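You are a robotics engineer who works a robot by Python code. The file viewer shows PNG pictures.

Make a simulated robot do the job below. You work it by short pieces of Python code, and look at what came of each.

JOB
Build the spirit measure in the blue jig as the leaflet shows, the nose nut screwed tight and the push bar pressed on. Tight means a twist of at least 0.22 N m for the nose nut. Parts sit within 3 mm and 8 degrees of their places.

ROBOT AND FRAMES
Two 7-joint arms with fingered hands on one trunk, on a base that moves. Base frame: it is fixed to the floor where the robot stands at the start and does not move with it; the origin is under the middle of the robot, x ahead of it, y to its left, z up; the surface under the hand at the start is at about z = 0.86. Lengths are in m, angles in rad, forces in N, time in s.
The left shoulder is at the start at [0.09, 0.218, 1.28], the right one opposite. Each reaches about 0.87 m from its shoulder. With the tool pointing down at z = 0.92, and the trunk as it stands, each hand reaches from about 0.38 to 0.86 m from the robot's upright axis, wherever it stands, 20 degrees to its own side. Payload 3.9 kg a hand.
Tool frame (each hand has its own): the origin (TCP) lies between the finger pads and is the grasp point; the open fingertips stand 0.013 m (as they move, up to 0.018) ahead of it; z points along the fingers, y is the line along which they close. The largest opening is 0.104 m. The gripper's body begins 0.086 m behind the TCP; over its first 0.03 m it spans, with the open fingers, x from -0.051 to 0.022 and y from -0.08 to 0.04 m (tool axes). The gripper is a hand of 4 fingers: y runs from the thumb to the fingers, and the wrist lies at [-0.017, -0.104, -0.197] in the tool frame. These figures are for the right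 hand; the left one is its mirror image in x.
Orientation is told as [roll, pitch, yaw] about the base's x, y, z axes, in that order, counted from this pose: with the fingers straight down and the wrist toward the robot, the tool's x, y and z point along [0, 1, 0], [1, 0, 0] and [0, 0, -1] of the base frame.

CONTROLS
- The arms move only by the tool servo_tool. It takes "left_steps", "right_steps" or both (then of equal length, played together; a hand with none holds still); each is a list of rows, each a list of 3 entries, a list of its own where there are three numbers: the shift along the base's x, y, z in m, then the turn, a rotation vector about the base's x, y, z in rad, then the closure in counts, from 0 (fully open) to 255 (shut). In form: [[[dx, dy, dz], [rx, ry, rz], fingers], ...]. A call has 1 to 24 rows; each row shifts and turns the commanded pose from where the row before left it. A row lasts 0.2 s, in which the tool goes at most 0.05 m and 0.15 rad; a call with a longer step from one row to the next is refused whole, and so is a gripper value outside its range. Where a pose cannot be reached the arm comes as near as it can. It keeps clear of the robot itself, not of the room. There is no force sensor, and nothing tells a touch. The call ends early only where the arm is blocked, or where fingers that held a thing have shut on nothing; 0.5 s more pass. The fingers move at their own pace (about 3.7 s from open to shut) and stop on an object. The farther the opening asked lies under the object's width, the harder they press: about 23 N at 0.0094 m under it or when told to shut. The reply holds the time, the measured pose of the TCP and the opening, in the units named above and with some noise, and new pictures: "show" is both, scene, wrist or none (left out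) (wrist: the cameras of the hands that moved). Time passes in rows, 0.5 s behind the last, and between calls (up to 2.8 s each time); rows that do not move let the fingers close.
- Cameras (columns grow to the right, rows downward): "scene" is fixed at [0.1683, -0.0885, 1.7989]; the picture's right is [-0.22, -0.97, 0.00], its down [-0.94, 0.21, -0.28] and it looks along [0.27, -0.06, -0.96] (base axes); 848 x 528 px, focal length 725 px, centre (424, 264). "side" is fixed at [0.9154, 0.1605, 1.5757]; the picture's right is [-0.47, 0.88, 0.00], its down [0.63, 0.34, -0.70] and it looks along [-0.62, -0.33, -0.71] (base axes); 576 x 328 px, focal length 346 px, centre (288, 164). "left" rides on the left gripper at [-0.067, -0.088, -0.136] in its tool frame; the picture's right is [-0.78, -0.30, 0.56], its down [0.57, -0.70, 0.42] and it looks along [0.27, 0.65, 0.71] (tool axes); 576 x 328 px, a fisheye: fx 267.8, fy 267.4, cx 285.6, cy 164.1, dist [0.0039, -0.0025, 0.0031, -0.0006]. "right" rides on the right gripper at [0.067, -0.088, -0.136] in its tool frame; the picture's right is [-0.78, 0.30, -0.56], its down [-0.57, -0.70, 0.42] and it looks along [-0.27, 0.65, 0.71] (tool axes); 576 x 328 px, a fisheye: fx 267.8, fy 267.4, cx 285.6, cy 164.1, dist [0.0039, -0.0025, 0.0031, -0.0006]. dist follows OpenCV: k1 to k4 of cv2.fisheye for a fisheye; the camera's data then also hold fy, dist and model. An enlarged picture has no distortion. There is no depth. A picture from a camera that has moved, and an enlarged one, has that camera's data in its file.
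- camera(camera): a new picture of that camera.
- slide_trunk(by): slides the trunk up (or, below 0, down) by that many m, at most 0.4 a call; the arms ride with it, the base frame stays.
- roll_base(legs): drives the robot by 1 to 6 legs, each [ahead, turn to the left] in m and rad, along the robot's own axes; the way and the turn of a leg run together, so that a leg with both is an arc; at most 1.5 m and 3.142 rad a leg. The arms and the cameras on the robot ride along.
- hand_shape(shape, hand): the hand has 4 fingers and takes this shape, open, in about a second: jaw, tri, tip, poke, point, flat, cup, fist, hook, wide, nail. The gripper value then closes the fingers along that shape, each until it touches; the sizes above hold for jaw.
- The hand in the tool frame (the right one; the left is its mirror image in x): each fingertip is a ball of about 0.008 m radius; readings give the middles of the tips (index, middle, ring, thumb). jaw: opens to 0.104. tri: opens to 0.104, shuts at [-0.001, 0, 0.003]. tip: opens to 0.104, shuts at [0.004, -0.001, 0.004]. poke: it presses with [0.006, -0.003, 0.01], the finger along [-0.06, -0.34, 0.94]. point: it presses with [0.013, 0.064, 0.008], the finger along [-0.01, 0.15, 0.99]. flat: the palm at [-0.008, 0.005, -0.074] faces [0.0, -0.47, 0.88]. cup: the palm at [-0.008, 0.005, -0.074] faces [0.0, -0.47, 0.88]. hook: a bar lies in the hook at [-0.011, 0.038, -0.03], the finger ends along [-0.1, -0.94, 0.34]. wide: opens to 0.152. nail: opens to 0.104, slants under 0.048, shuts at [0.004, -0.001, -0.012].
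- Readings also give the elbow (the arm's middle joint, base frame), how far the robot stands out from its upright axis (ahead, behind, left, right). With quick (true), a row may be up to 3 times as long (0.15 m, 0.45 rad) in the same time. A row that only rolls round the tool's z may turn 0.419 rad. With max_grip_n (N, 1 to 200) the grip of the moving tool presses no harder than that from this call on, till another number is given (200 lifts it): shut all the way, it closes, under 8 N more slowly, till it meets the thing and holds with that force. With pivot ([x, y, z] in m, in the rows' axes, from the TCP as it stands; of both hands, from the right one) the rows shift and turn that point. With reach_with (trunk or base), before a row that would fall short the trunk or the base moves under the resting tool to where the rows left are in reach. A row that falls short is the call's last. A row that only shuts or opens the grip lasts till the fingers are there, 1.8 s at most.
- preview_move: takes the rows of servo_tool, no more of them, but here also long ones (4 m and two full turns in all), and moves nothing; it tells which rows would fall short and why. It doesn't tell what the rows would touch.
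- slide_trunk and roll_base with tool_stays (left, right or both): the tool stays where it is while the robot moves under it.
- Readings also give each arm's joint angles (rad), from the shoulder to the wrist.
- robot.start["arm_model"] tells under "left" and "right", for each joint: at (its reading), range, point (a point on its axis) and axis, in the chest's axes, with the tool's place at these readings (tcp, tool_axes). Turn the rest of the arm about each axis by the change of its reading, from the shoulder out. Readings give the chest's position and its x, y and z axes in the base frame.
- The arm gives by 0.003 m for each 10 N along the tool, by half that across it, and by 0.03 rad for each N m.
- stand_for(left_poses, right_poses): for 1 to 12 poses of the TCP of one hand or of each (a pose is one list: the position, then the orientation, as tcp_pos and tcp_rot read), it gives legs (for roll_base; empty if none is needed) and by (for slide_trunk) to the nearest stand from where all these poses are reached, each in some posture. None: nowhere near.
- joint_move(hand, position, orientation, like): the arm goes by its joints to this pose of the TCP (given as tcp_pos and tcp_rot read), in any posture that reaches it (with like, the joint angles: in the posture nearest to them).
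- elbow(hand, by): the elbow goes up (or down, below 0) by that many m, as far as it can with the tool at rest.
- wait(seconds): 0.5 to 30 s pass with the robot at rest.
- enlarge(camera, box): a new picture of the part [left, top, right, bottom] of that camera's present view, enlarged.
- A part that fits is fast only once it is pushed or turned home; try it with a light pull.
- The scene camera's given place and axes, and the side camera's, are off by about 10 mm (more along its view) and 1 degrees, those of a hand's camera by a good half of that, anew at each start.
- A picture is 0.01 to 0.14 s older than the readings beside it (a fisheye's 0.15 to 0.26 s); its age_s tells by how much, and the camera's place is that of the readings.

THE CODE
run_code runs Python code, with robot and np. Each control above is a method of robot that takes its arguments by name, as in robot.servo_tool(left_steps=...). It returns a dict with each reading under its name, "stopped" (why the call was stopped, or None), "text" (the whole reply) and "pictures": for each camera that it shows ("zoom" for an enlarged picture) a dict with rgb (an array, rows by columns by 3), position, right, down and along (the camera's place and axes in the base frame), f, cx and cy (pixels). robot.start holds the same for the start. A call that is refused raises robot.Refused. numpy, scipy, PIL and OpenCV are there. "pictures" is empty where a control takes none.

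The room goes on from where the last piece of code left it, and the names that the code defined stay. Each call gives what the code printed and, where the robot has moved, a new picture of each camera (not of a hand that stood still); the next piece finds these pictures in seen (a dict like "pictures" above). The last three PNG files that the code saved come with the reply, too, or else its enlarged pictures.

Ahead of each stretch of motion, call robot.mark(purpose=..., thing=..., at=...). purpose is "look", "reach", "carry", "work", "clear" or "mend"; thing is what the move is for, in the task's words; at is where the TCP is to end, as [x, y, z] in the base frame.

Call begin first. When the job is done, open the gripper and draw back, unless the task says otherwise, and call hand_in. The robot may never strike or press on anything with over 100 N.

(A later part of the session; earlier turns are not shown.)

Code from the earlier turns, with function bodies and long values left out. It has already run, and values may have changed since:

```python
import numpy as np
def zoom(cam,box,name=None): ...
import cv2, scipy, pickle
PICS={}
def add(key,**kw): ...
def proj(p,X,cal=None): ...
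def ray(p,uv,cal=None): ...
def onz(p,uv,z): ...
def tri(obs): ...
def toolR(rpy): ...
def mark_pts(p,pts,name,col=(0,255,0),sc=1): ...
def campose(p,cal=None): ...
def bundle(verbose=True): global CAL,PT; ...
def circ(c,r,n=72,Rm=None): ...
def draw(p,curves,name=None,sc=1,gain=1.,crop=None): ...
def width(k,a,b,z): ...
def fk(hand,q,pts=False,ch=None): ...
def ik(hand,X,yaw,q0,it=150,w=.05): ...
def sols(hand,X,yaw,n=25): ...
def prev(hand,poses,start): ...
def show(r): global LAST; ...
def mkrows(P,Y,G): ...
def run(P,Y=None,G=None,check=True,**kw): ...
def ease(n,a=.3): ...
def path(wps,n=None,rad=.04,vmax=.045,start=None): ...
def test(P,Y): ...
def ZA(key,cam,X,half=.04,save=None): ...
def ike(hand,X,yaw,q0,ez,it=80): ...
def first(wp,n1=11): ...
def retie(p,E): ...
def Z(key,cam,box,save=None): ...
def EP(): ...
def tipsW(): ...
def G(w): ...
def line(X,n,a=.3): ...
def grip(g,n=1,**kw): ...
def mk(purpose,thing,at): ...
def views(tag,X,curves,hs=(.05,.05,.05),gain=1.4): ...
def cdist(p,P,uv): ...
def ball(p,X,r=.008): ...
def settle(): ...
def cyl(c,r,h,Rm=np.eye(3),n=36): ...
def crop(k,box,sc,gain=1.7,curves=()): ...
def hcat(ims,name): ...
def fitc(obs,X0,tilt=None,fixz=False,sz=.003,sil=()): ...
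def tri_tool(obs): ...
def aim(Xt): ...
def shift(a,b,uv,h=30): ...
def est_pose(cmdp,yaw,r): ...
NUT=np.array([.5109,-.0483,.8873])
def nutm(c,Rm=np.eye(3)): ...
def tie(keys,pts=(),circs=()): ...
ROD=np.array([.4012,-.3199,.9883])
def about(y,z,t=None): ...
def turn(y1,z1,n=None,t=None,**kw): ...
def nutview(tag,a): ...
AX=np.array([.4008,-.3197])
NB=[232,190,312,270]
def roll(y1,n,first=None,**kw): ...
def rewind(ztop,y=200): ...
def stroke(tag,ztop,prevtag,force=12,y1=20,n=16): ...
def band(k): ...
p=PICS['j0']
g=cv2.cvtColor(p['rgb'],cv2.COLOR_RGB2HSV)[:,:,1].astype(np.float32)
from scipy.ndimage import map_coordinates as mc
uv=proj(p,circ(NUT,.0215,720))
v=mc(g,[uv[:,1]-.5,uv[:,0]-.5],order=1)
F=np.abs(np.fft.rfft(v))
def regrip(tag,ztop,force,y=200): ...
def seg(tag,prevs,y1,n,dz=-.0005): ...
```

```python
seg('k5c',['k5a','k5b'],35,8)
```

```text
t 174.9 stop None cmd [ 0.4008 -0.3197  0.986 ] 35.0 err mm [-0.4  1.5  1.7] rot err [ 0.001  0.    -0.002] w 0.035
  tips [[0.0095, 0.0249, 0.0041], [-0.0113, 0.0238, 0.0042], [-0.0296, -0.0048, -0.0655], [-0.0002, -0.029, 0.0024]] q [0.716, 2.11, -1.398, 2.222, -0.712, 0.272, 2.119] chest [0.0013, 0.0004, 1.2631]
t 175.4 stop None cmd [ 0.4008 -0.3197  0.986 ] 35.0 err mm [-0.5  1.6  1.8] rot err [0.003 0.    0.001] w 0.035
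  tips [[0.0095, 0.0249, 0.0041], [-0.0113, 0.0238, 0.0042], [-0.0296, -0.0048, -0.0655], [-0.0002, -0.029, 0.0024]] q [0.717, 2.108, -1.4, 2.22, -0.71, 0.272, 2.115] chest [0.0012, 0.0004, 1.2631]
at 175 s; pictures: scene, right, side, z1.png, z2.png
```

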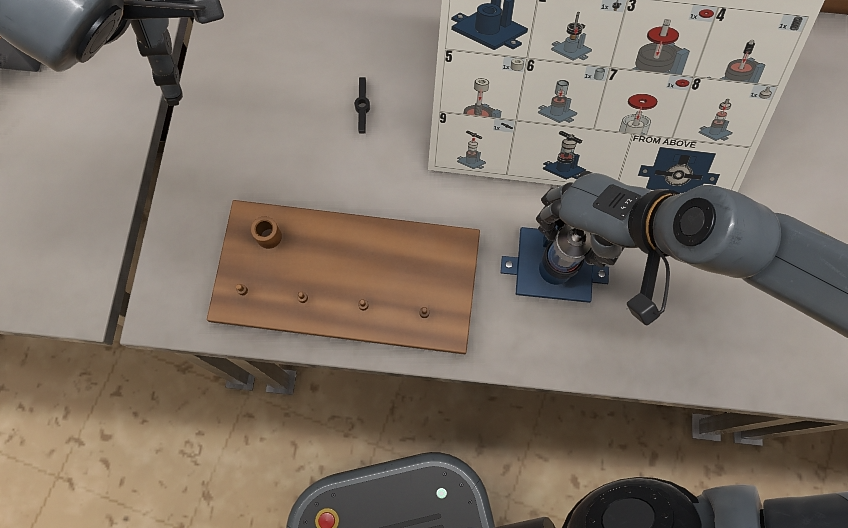

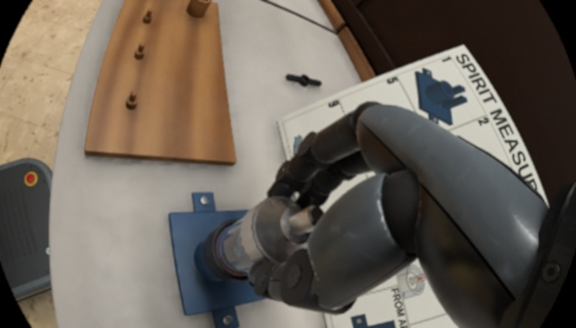

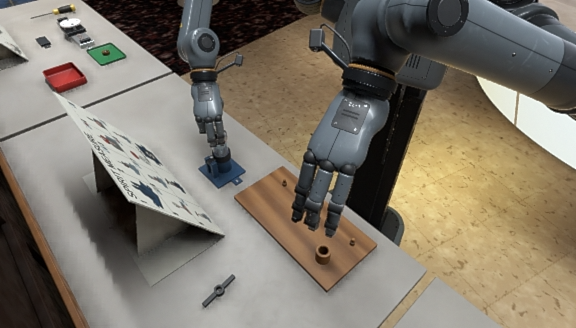

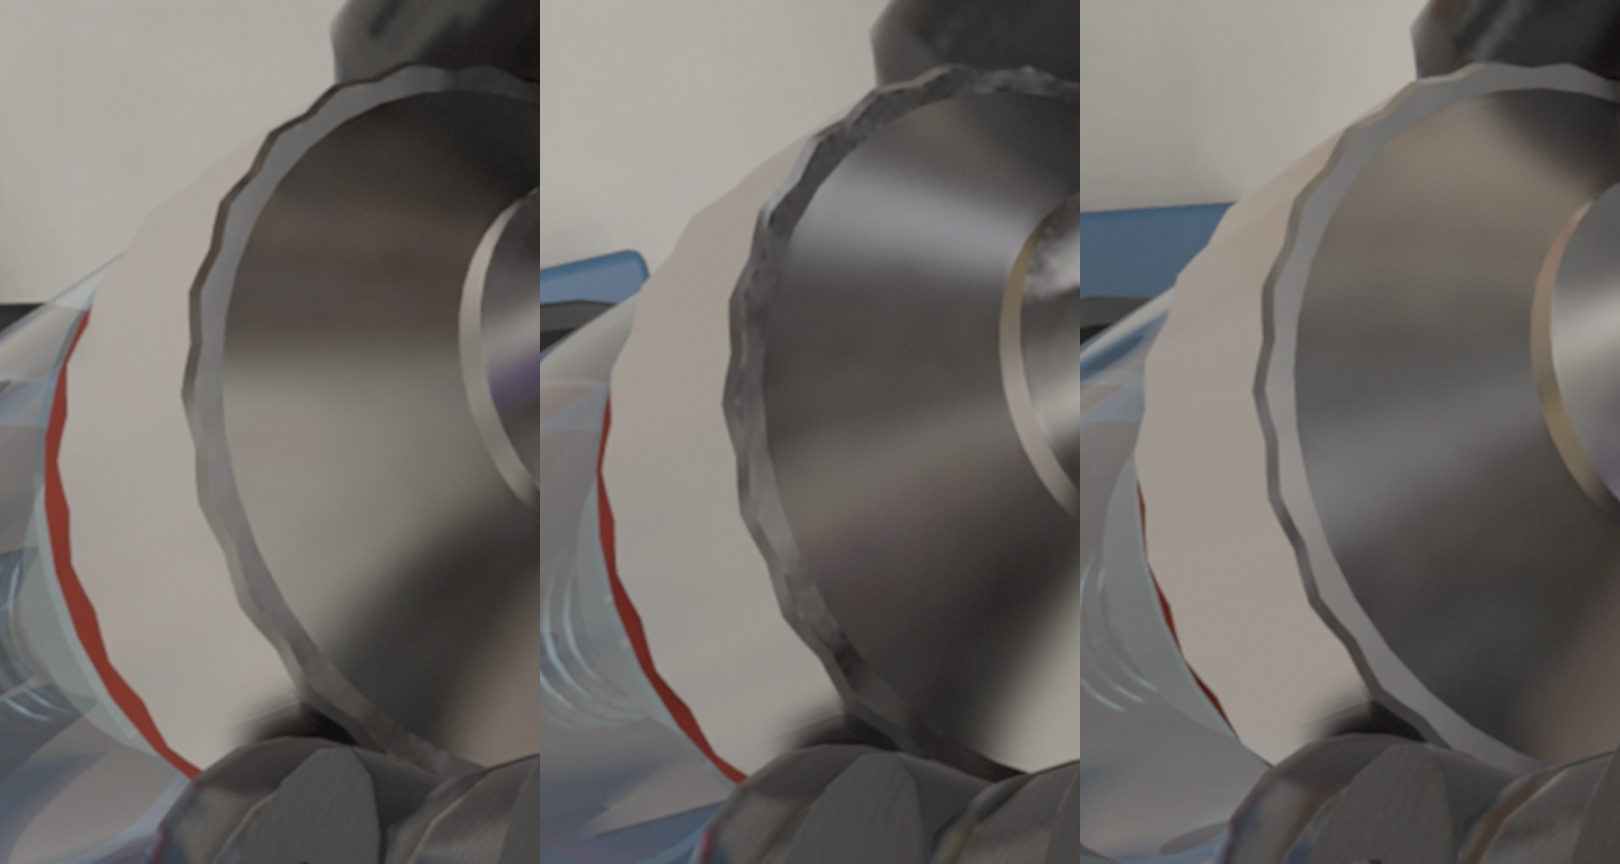

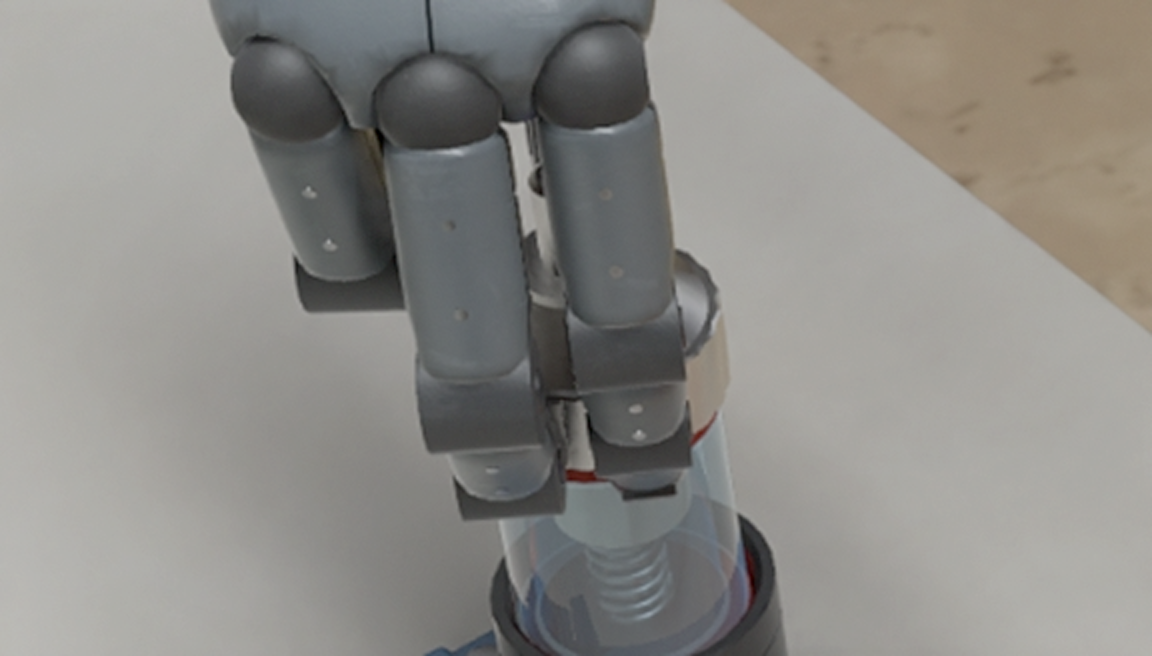

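```python
regrip('k6',.9892,12)
seg('k6b',['k6a'],147.5,6,-.0008)
```

```text
t 176.9 stop None cmd [ 0.4008 -0.3197  0.986 ] 35.0 err mm [-0.4  0.5  0.9] rot err [0.003 0.002 0.001] w 0.0516
  tips [[0.0101, 0.0335, 0.004], [-0.011, 0.0338, 0.0042], [-0.0299, -0.0063, -0.0551], [-0.0002, -0.0348, 0.0026]] q [0.716, 2.107, -1.398, 2.22, -0.714, 0.272, 2.117] chest [0.0011, 0.0002, 1.2631]
t 179.9 stop None cmd [ 0.4008 -0.3197  0.9867] 200.0 err mm [ 0.8  1.2 -0.9] rot err [ 0.     0.003 -6.281] w 0.0581
  tips [[0.0097, 0.0368, 0.0047], [-0.011, 0.0374, 0.0038], [-0.0296, -0.0071, -0.0541], [0.0006, -0.0392, 0.0027]] q [1.19, 1.389, -1.457, 1.721, -1.388, 1.833, 0.213] chest [0.0001, -0.0001, 1.2651]
t 181.6 stop None cmd [ 0.4008 -0.3197  0.9867] 200.0 err mm [ 1.   1.4 -0.9] rot err [ 0.     0.003 -6.284] w 0.0349
  tips [[0.0092, 0.0252, 0.0045], [-0.0109, 0.025, 0.0042], [-0.0301, -0.0072, -0.0603], [-0.0005, -0.028, 0.0029]] q [1.19, 1.389, -1.457, 1.721, -1.388, 1.831, 0.215] chest [0.0001, 0.0002, 1.2651]
band 2.5219298245614037
t 183.3 stop None cmd [ 0.4008 -0.3197  0.9859] 147.5 err mm [-0.3  0.5 -0.9] rot err [ 0.002 -0.004 -0.002] w 0.033
  tips [[0.0092, 0.0252, 0.0045], [-0.011, 0.0239, 0.0042], [-0.0305, -0.0049, -0.0637], [-0.0004, -0.0289, 0.0027]] q [1.094, 1.531, -1.468, 1.644, -0.969, 1.571, 0.78] chest [0.0007, 0.001, 1.2627]
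t 183.8 stop None cmd [ 0.4008 -0.3197  0.9859] 147.5 err mm [-0.1  0.6 -0.9] rot err [0.002 0.    0.001] w 0.033
  tips [[0.0092, 0.0252, 0.0045], [-0.011, 0.0239, 0.0042], [-0.0305, -0.0049, -0.0637], [-0.0004, -0.0289, 0.0027]] q [1.096, 1.529, -1.468, 1.644, -0.972, 1.571, 0.78] chest [0.0006, 0.001, 1.2627]
at 184 s; pictures: scene, right, side, z1.png, z2.png
```

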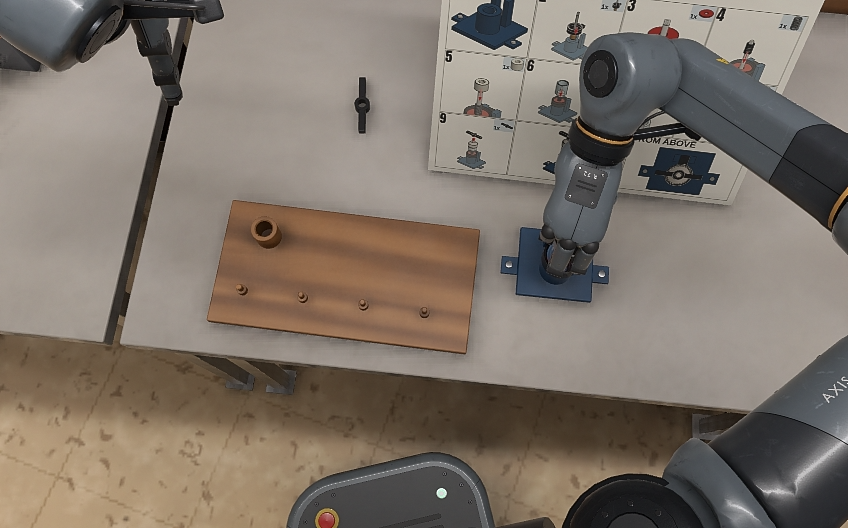

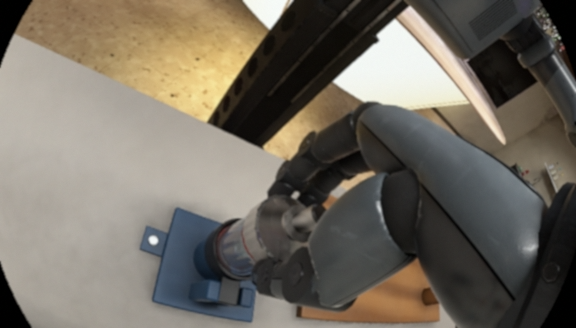

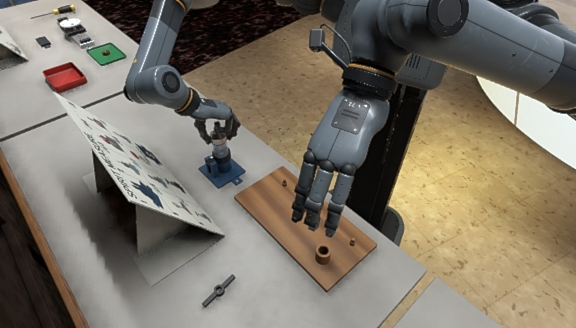

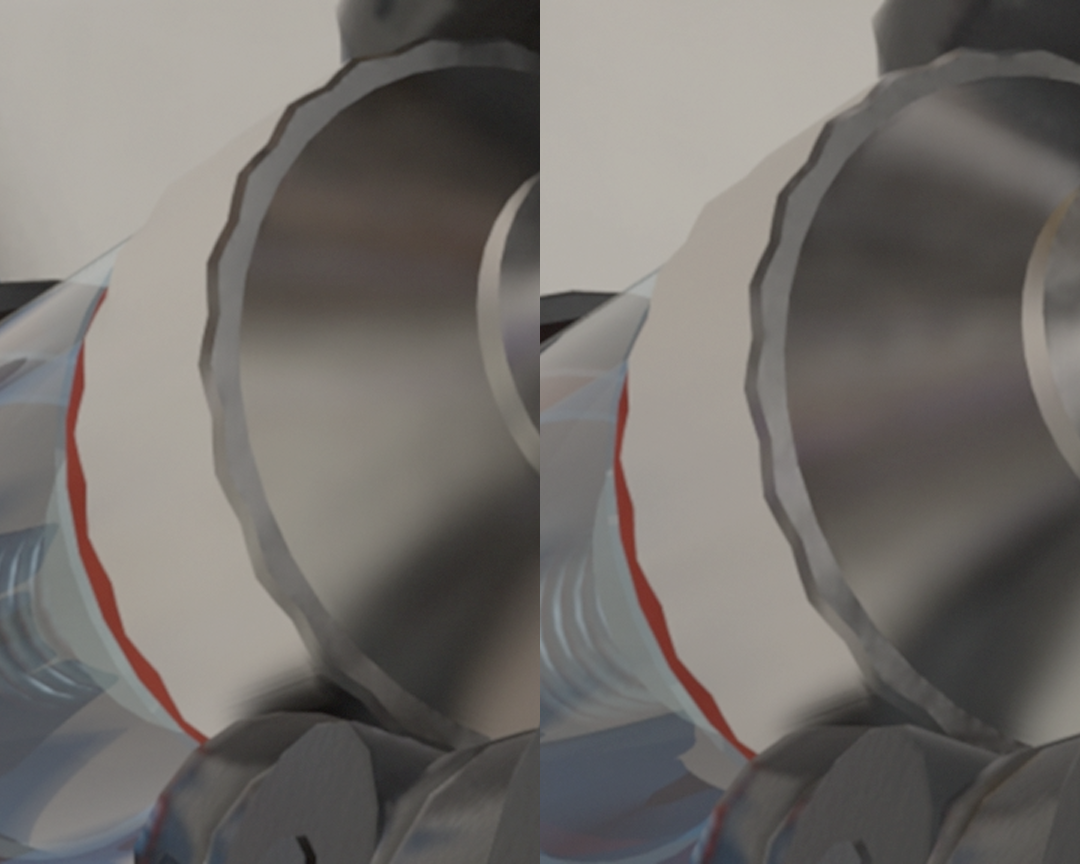

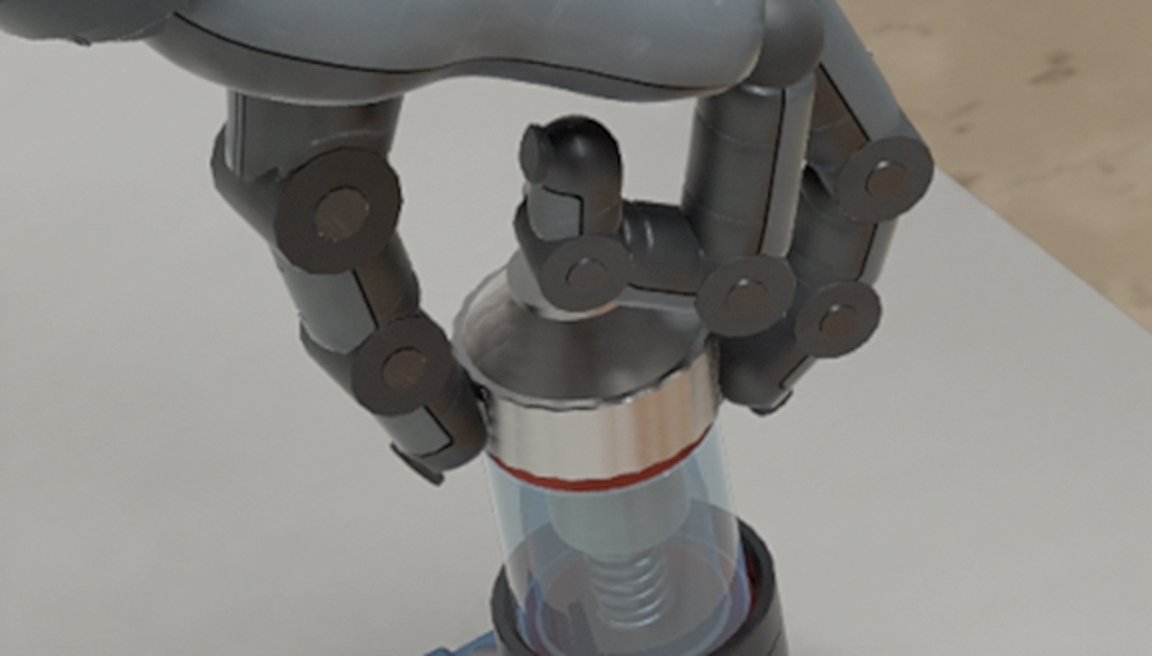

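```python
seg('k6c',['k6a','k6b'],95,6,-.0002)
```

```text
t 185.4 stop None cmd [ 0.4008 -0.3197  0.9857] 95.0 err mm [ 0.   1.6 -0.1] rot err [ 0.005  0.    -0.004] w 0.0345
  tips [[0.0092, 0.0252, 0.0045], [-0.011, 0.0239, 0.0042], [-0.0305, -0.0049, -0.0637], [0.0005, -0.0283, 0.0034]] q [0.93, 1.806, -1.459, 1.847, -0.67, 1.044, 1.285] chest [0.0004, 0.0012, 1.2628]
t 185.9 stop None cmd [ 0.4008 -0.3197  0.9857] 95.0 err mm [ 0.3  1.4 -0.1] rot err [ 0.003 -0.003 -0.002] w 0.0345
  tips [[0.0092, 0.0252, 0.0045], [-0.011, 0.0239, 0.0042], [-0.0305, -0.0049, -0.0637], [0.0005, -0.0283, 0.0034]] q [0.93, 1.806, -1.459, 1.847, -0.67, 1.044, 1.283] chest [0.0007, 0.0011, 1.2627]
at 186 s; pictures: scene, right, side, z1.png, z2.png
```

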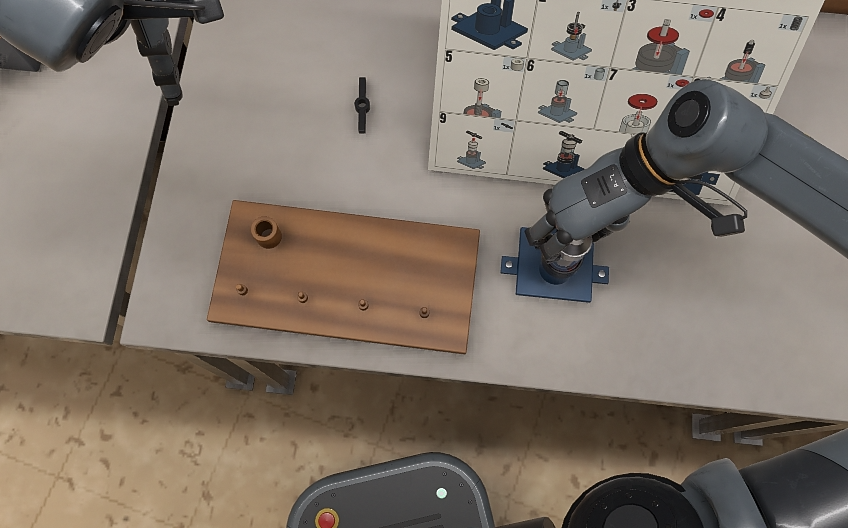

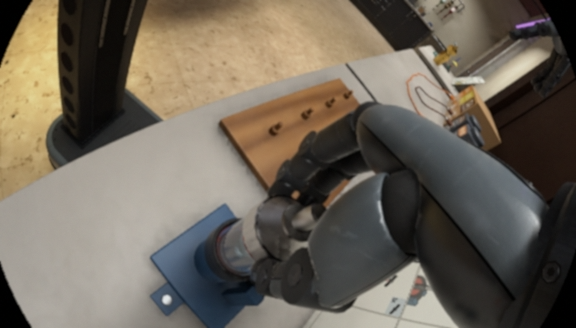

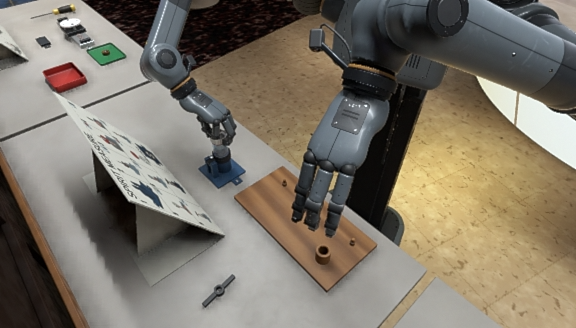

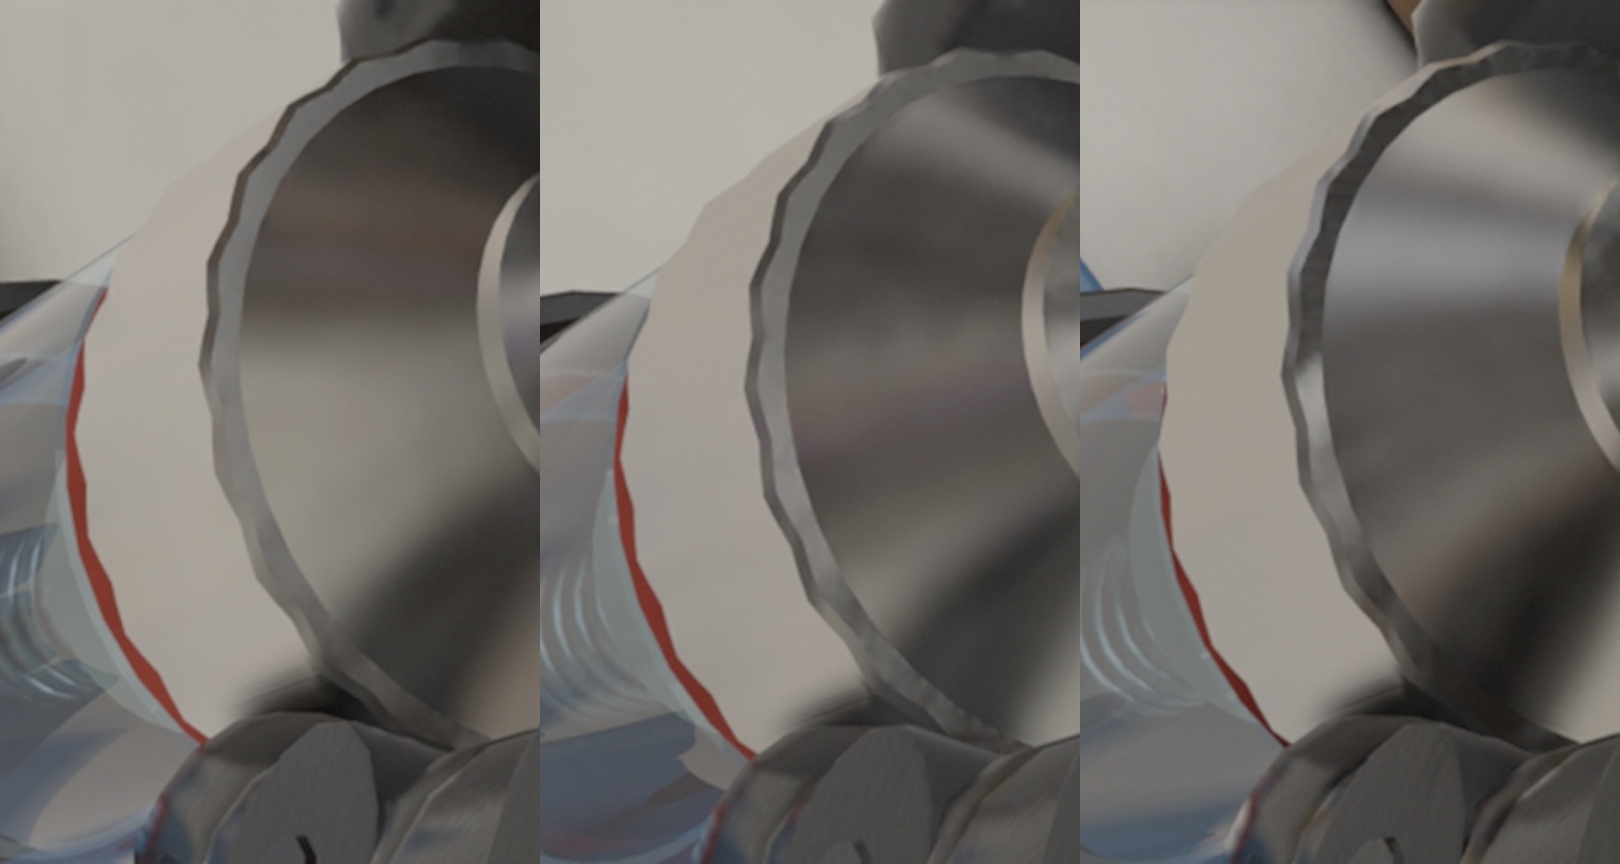

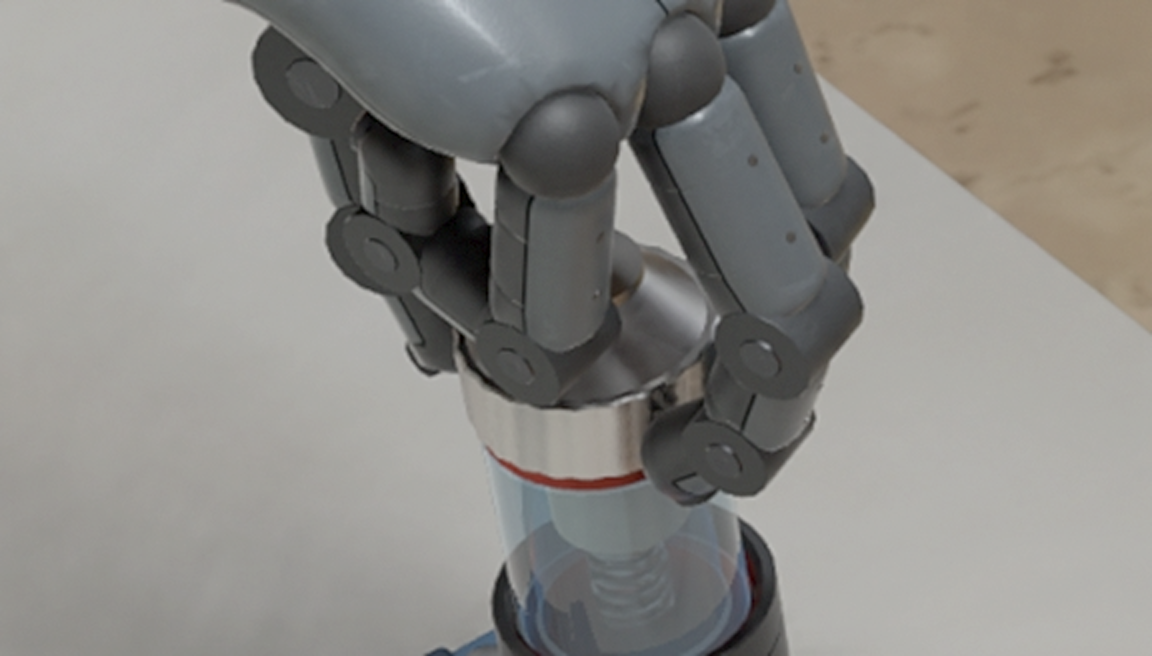

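```python
seg('k6d',['k6a','k6c'],27.5,7,-.0003)
```

```text
t 188.2 stop None cmd [ 0.4008 -0.3197  0.9854] 27.5 err mm [-0.4  1.3  0.7] rot err [ 0.003 -0.003  0.004] w 0.0341
  tips [[0.0092, 0.0252, 0.0045], [-0.011, 0.0239, 0.0042], [-0.0305, -0.0049, -0.0637], [0.0005, -0.0283, 0.0034]] q [0.663, 2.121, -1.33, 2.234, -0.913, 0.213, 2.436] chest [0.0009, 0.0008, 1.2629]
t 188.7 stop None cmd [ 0.4008 -0.3197  0.9854] 27.5 err mm [-0.5  1.4  0.7] rot err [ 0.003 -0.003  0.004] w 0.0341
  tips [[0.0092, 0.0252, 0.0045], [-0.011, 0.0239, 0.0042], [-0.0305, -0.0049, -0.0637], [0.0005, -0.0283, 0.0034]] q [0.663, 2.121, -1.332, 2.234, -0.913, 0.213, 2.436] chest [0.0009, 0.0009, 1.2629]
at 189 s; pictures: scene, right, side, z1.png, z2.png
```

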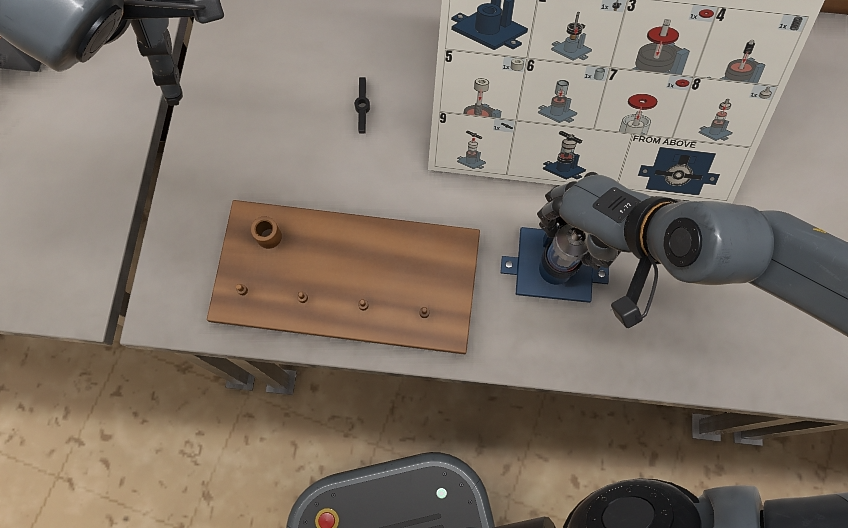

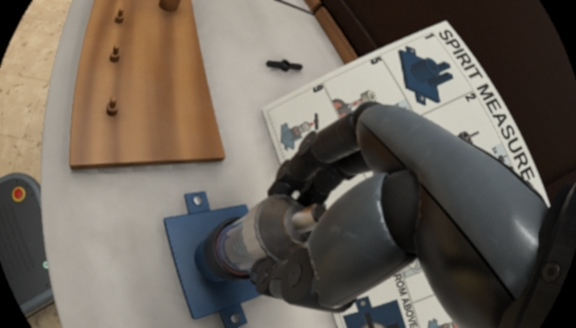

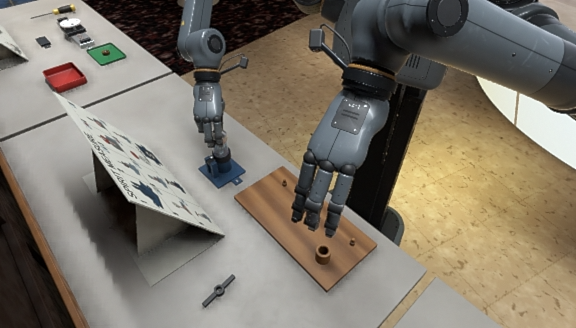

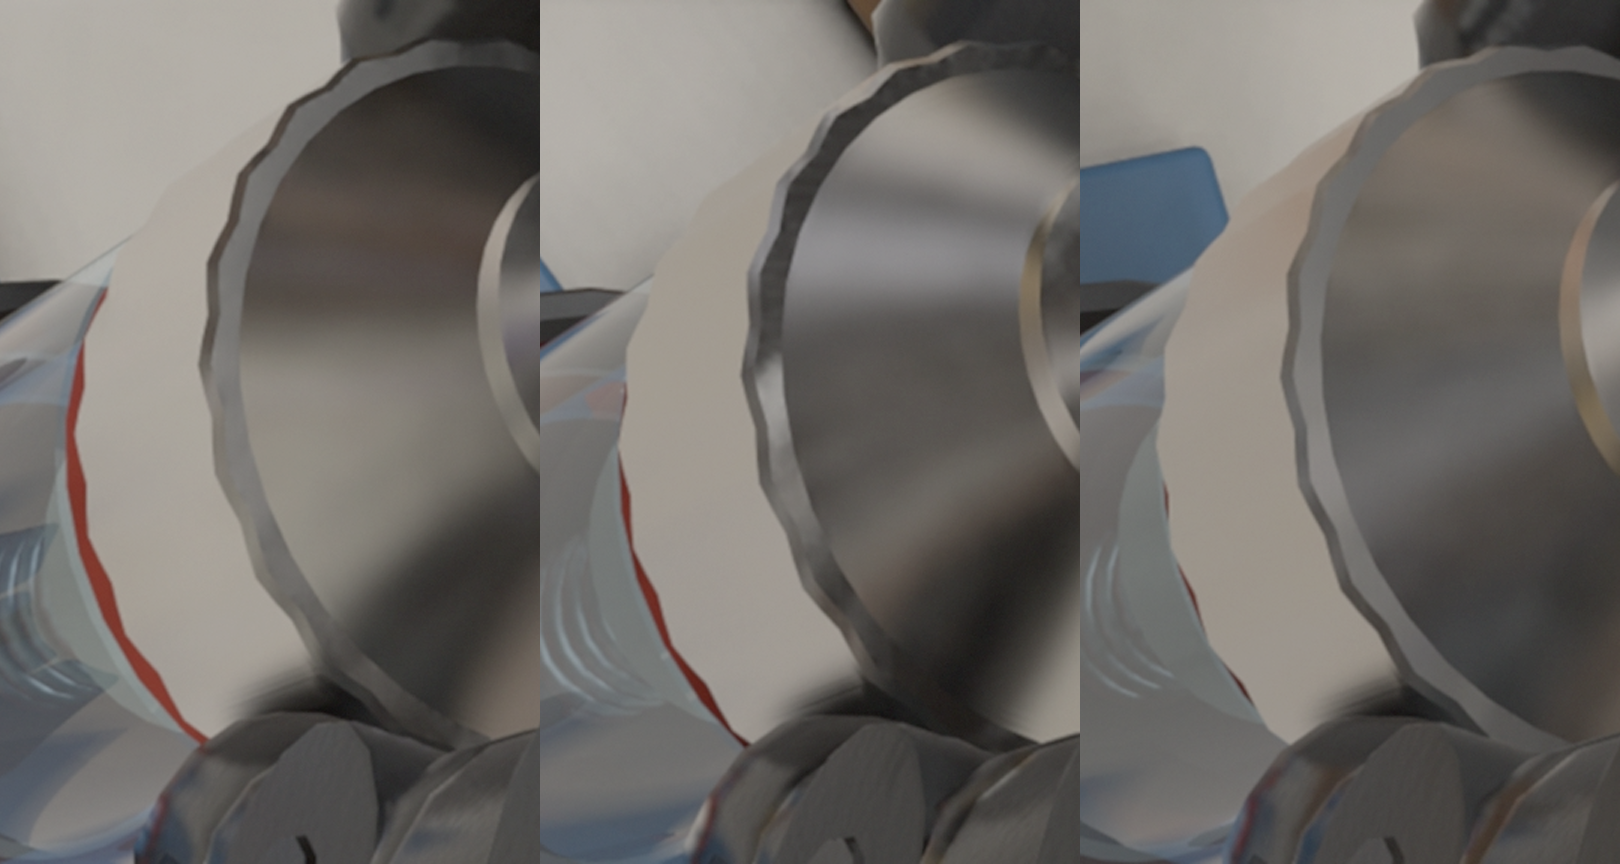

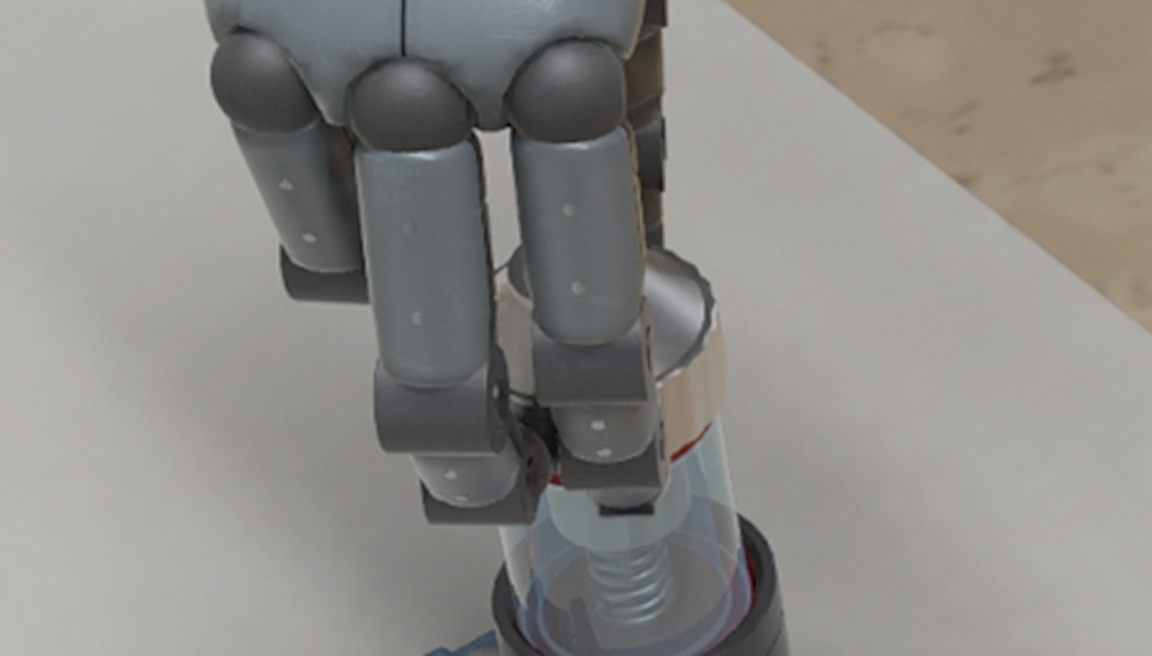

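```python
regrip('k7',.9887,12)
seg('k7b',['k7a'],132.5,7,-.0008)
```

```text
t 190.1 stop None cmd [ 0.4008 -0.3197  0.9854] 27.5 err mm [-0.7  0.9  1.2] rot err [0.003 0.001 0.005] w 0.0523
  tips [[0.0098, 0.0339, 0.0041], [-0.0106, 0.0342, 0.0046], [-0.0303, -0.0069, -0.0536], [-0.0002, -0.0357, 0.0033]] q [0.661, 2.122, -1.328, 2.236, -0.913, 0.215, 2.438] chest [0.0006, 0.001, 1.2629]
t 193.0 stop None cmd [ 0.4008 -0.3197  0.9862] 200.0 err mm [ 0.2 -0.1  1.1] rot err [-0.002 -0.001 -6.284] w 0.0586
  tips [[0.0099, 0.037, 0.0031], [-0.0111, 0.0378, 0.0038], [-0.0303, -0.0069, -0.0536], [-0.0013, -0.0392, 0.0029]] q [1.203, 1.396, -1.464, 1.724, -1.377, 1.841, 0.211] chest [0.0007, 0.001, 1.2626]
t 194.7 stop None cmd [ 0.4008 -0.3197  0.9862] 200.0 err mm [ 0.4 -0.3  0.9] rot err [-0.002  0.001 -6.286] w 0.0377
  tips [[0.0092, 0.0264, 0.0046], [-0.0105, 0.0247, 0.0028], [-0.0305, -0.0068, -0.0594], [-0.0002, -0.0277, 0.0035]] q [1.203, 1.396, -1.463, 1.724, -1.377, 1.84, 0.213] chest [0.0007, 0.0009, 1.2626]
band 1.7543859649122808
t 196.6 stop None cmd [ 0.4008 -0.3197  0.9854] 132.5 err mm [-0.3  1.   1.7] rot err [0.004 0.001 0.002] w 0.0358
  tips [[0.0092, 0.025, 0.0041], [-0.0103, 0.0249, 0.0042], [-0.0301, -0.0055, -0.0653], [-0.0013, -0.0274, 0.0025]] q [1.016, 1.595, -1.421, 1.674, -0.887, 1.456, 0.932] chest [0.0001, 0.0009, 1.2659]
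t 197.1 stop None cmd [ 0.4008 -0.3197  0.9854] 132.5 err mm [-0.4  0.9  1.7] rot err [0.001 0.001 0.005] w 0.0358
  tips [[0.0092, 0.025, 0.0041], [-0.0103, 0.0249, 0.0042], [-0.0301, -0.0055, -0.0653], [-0.0013, -0.0274, 0.0025]] q [1.016, 1.597, -1.421, 1.674, -0.887, 1.456, 0.929] chest [0.0001, 0.0009, 1.2659]
at 197 s; pictures: scene, right, side, z1.png, z2.png
```

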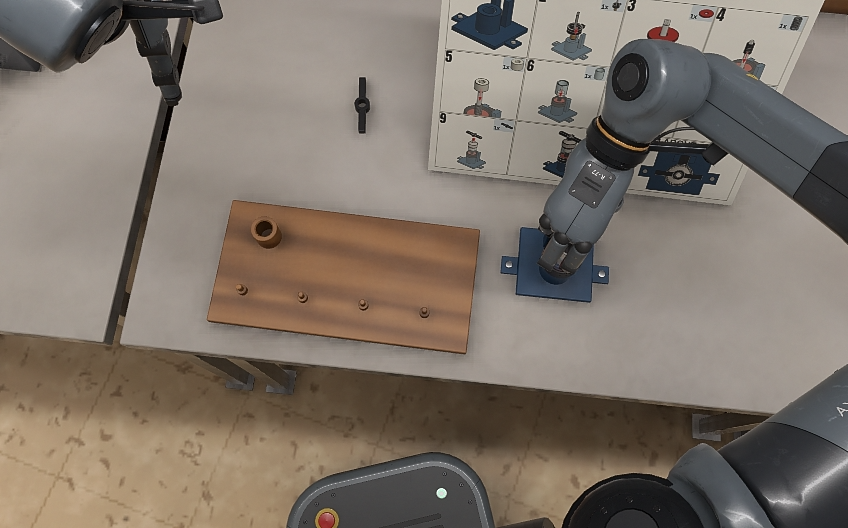

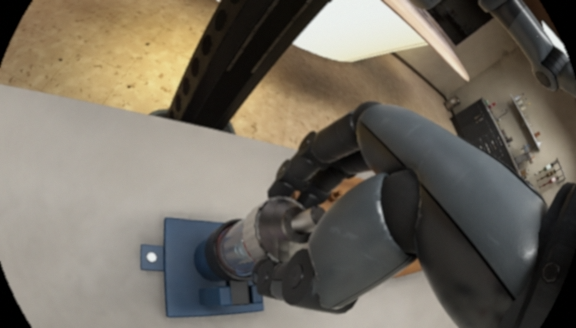

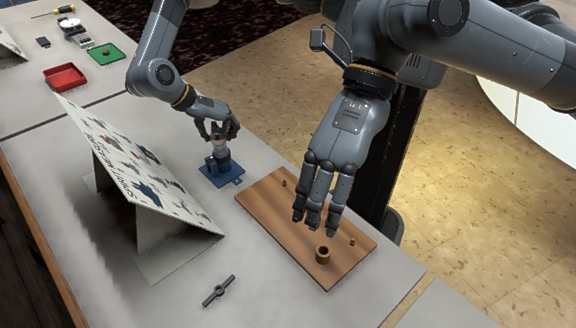

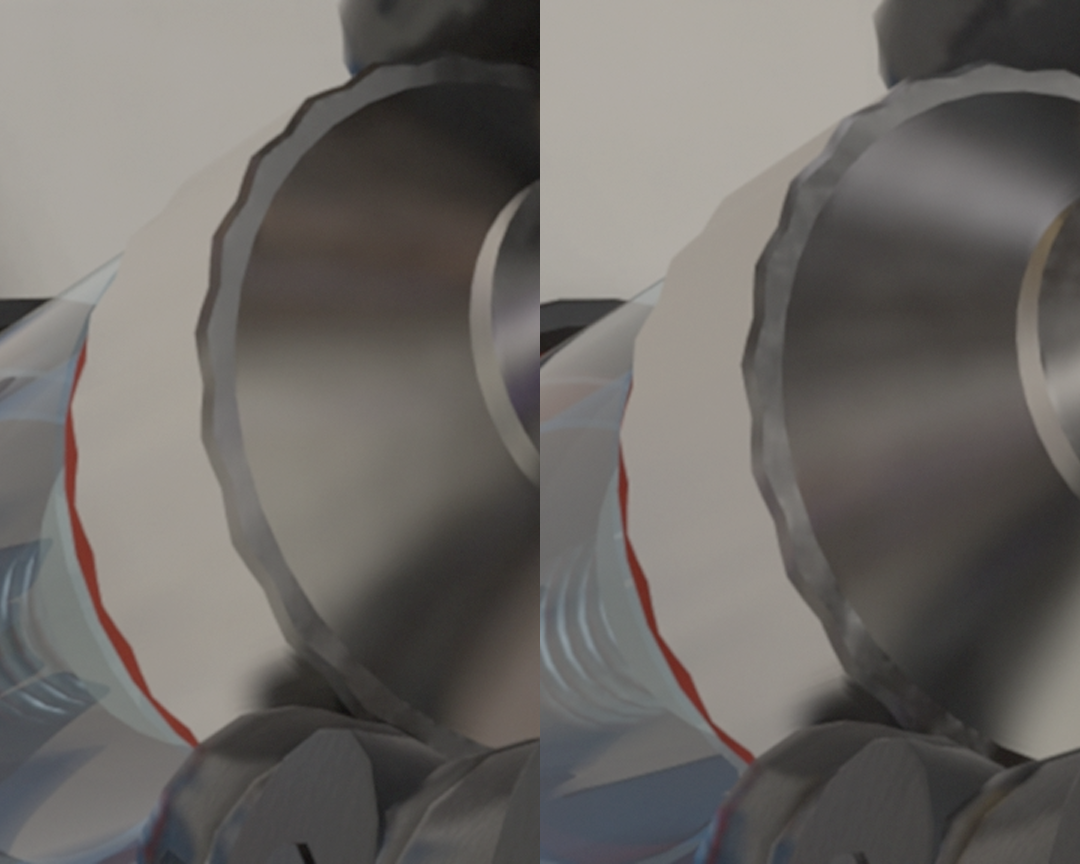

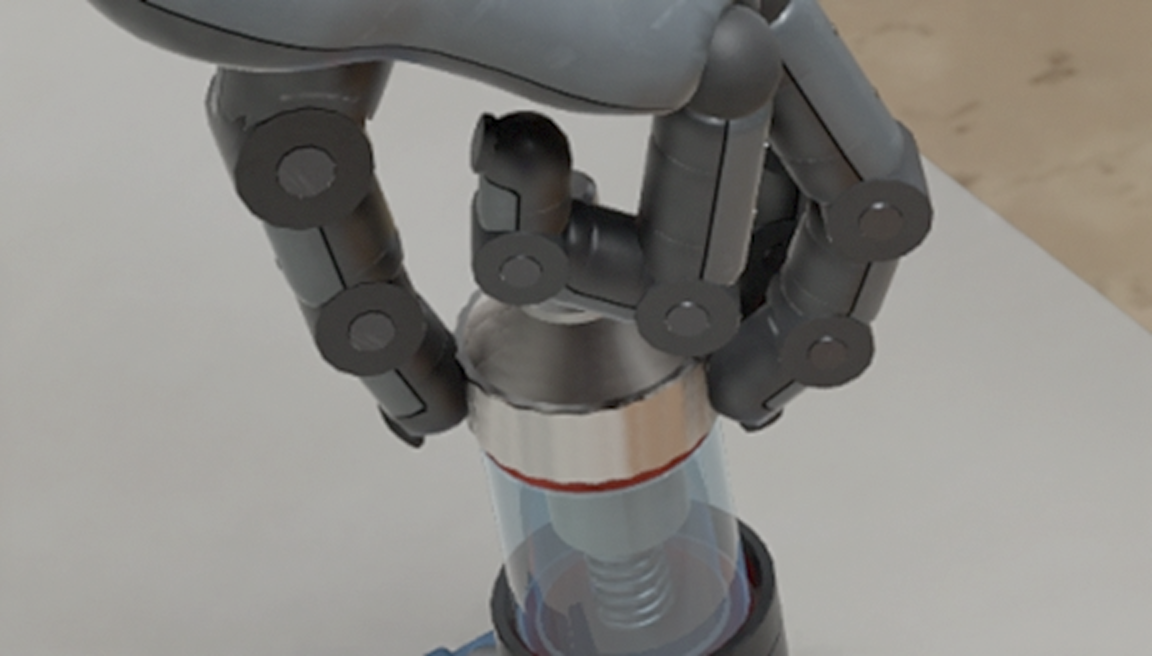

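```python
seg('k7c',['k7a','k7b'],110,4,0.)
```

```text
t 198.3 stop None cmd [ 0.4008 -0.3197  0.9854] 110.0 err mm [0.2 1.2 1.6] rot err [0.    0.    0.007] w 0.0357
  tips [[0.0092, 0.025, 0.0041], [-0.0103, 0.0249, 0.0042], [-0.0301, -0.0055, -0.0653], [-0.0013, -0.0274, 0.0025]] q [0.942, 1.714, -1.415, 1.759, -0.754, 1.229, 1.143] chest [0.0002, 0.0009, 1.2658]
t 198.8 stop None cmd [ 0.4008 -0.3197  0.9854] 110.0 err mm [0.  0.7 1. ] rot err [ 0.    -0.002  0.007] w 0.0358
  tips [[0.0092, 0.025, 0.0041], [-0.0103, 0.0249, 0.0042], [-0.0301, -0.0055, -0.0653], [-0.0013, -0.0274, 0.0025]] q [0.942, 1.714, -1.415, 1.759, -0.752, 1.229, 1.143] chest [0.0003, 0.0008, 1.2658]
at 199 s; pictures: scene, right, side, z1.png, z2.png
```

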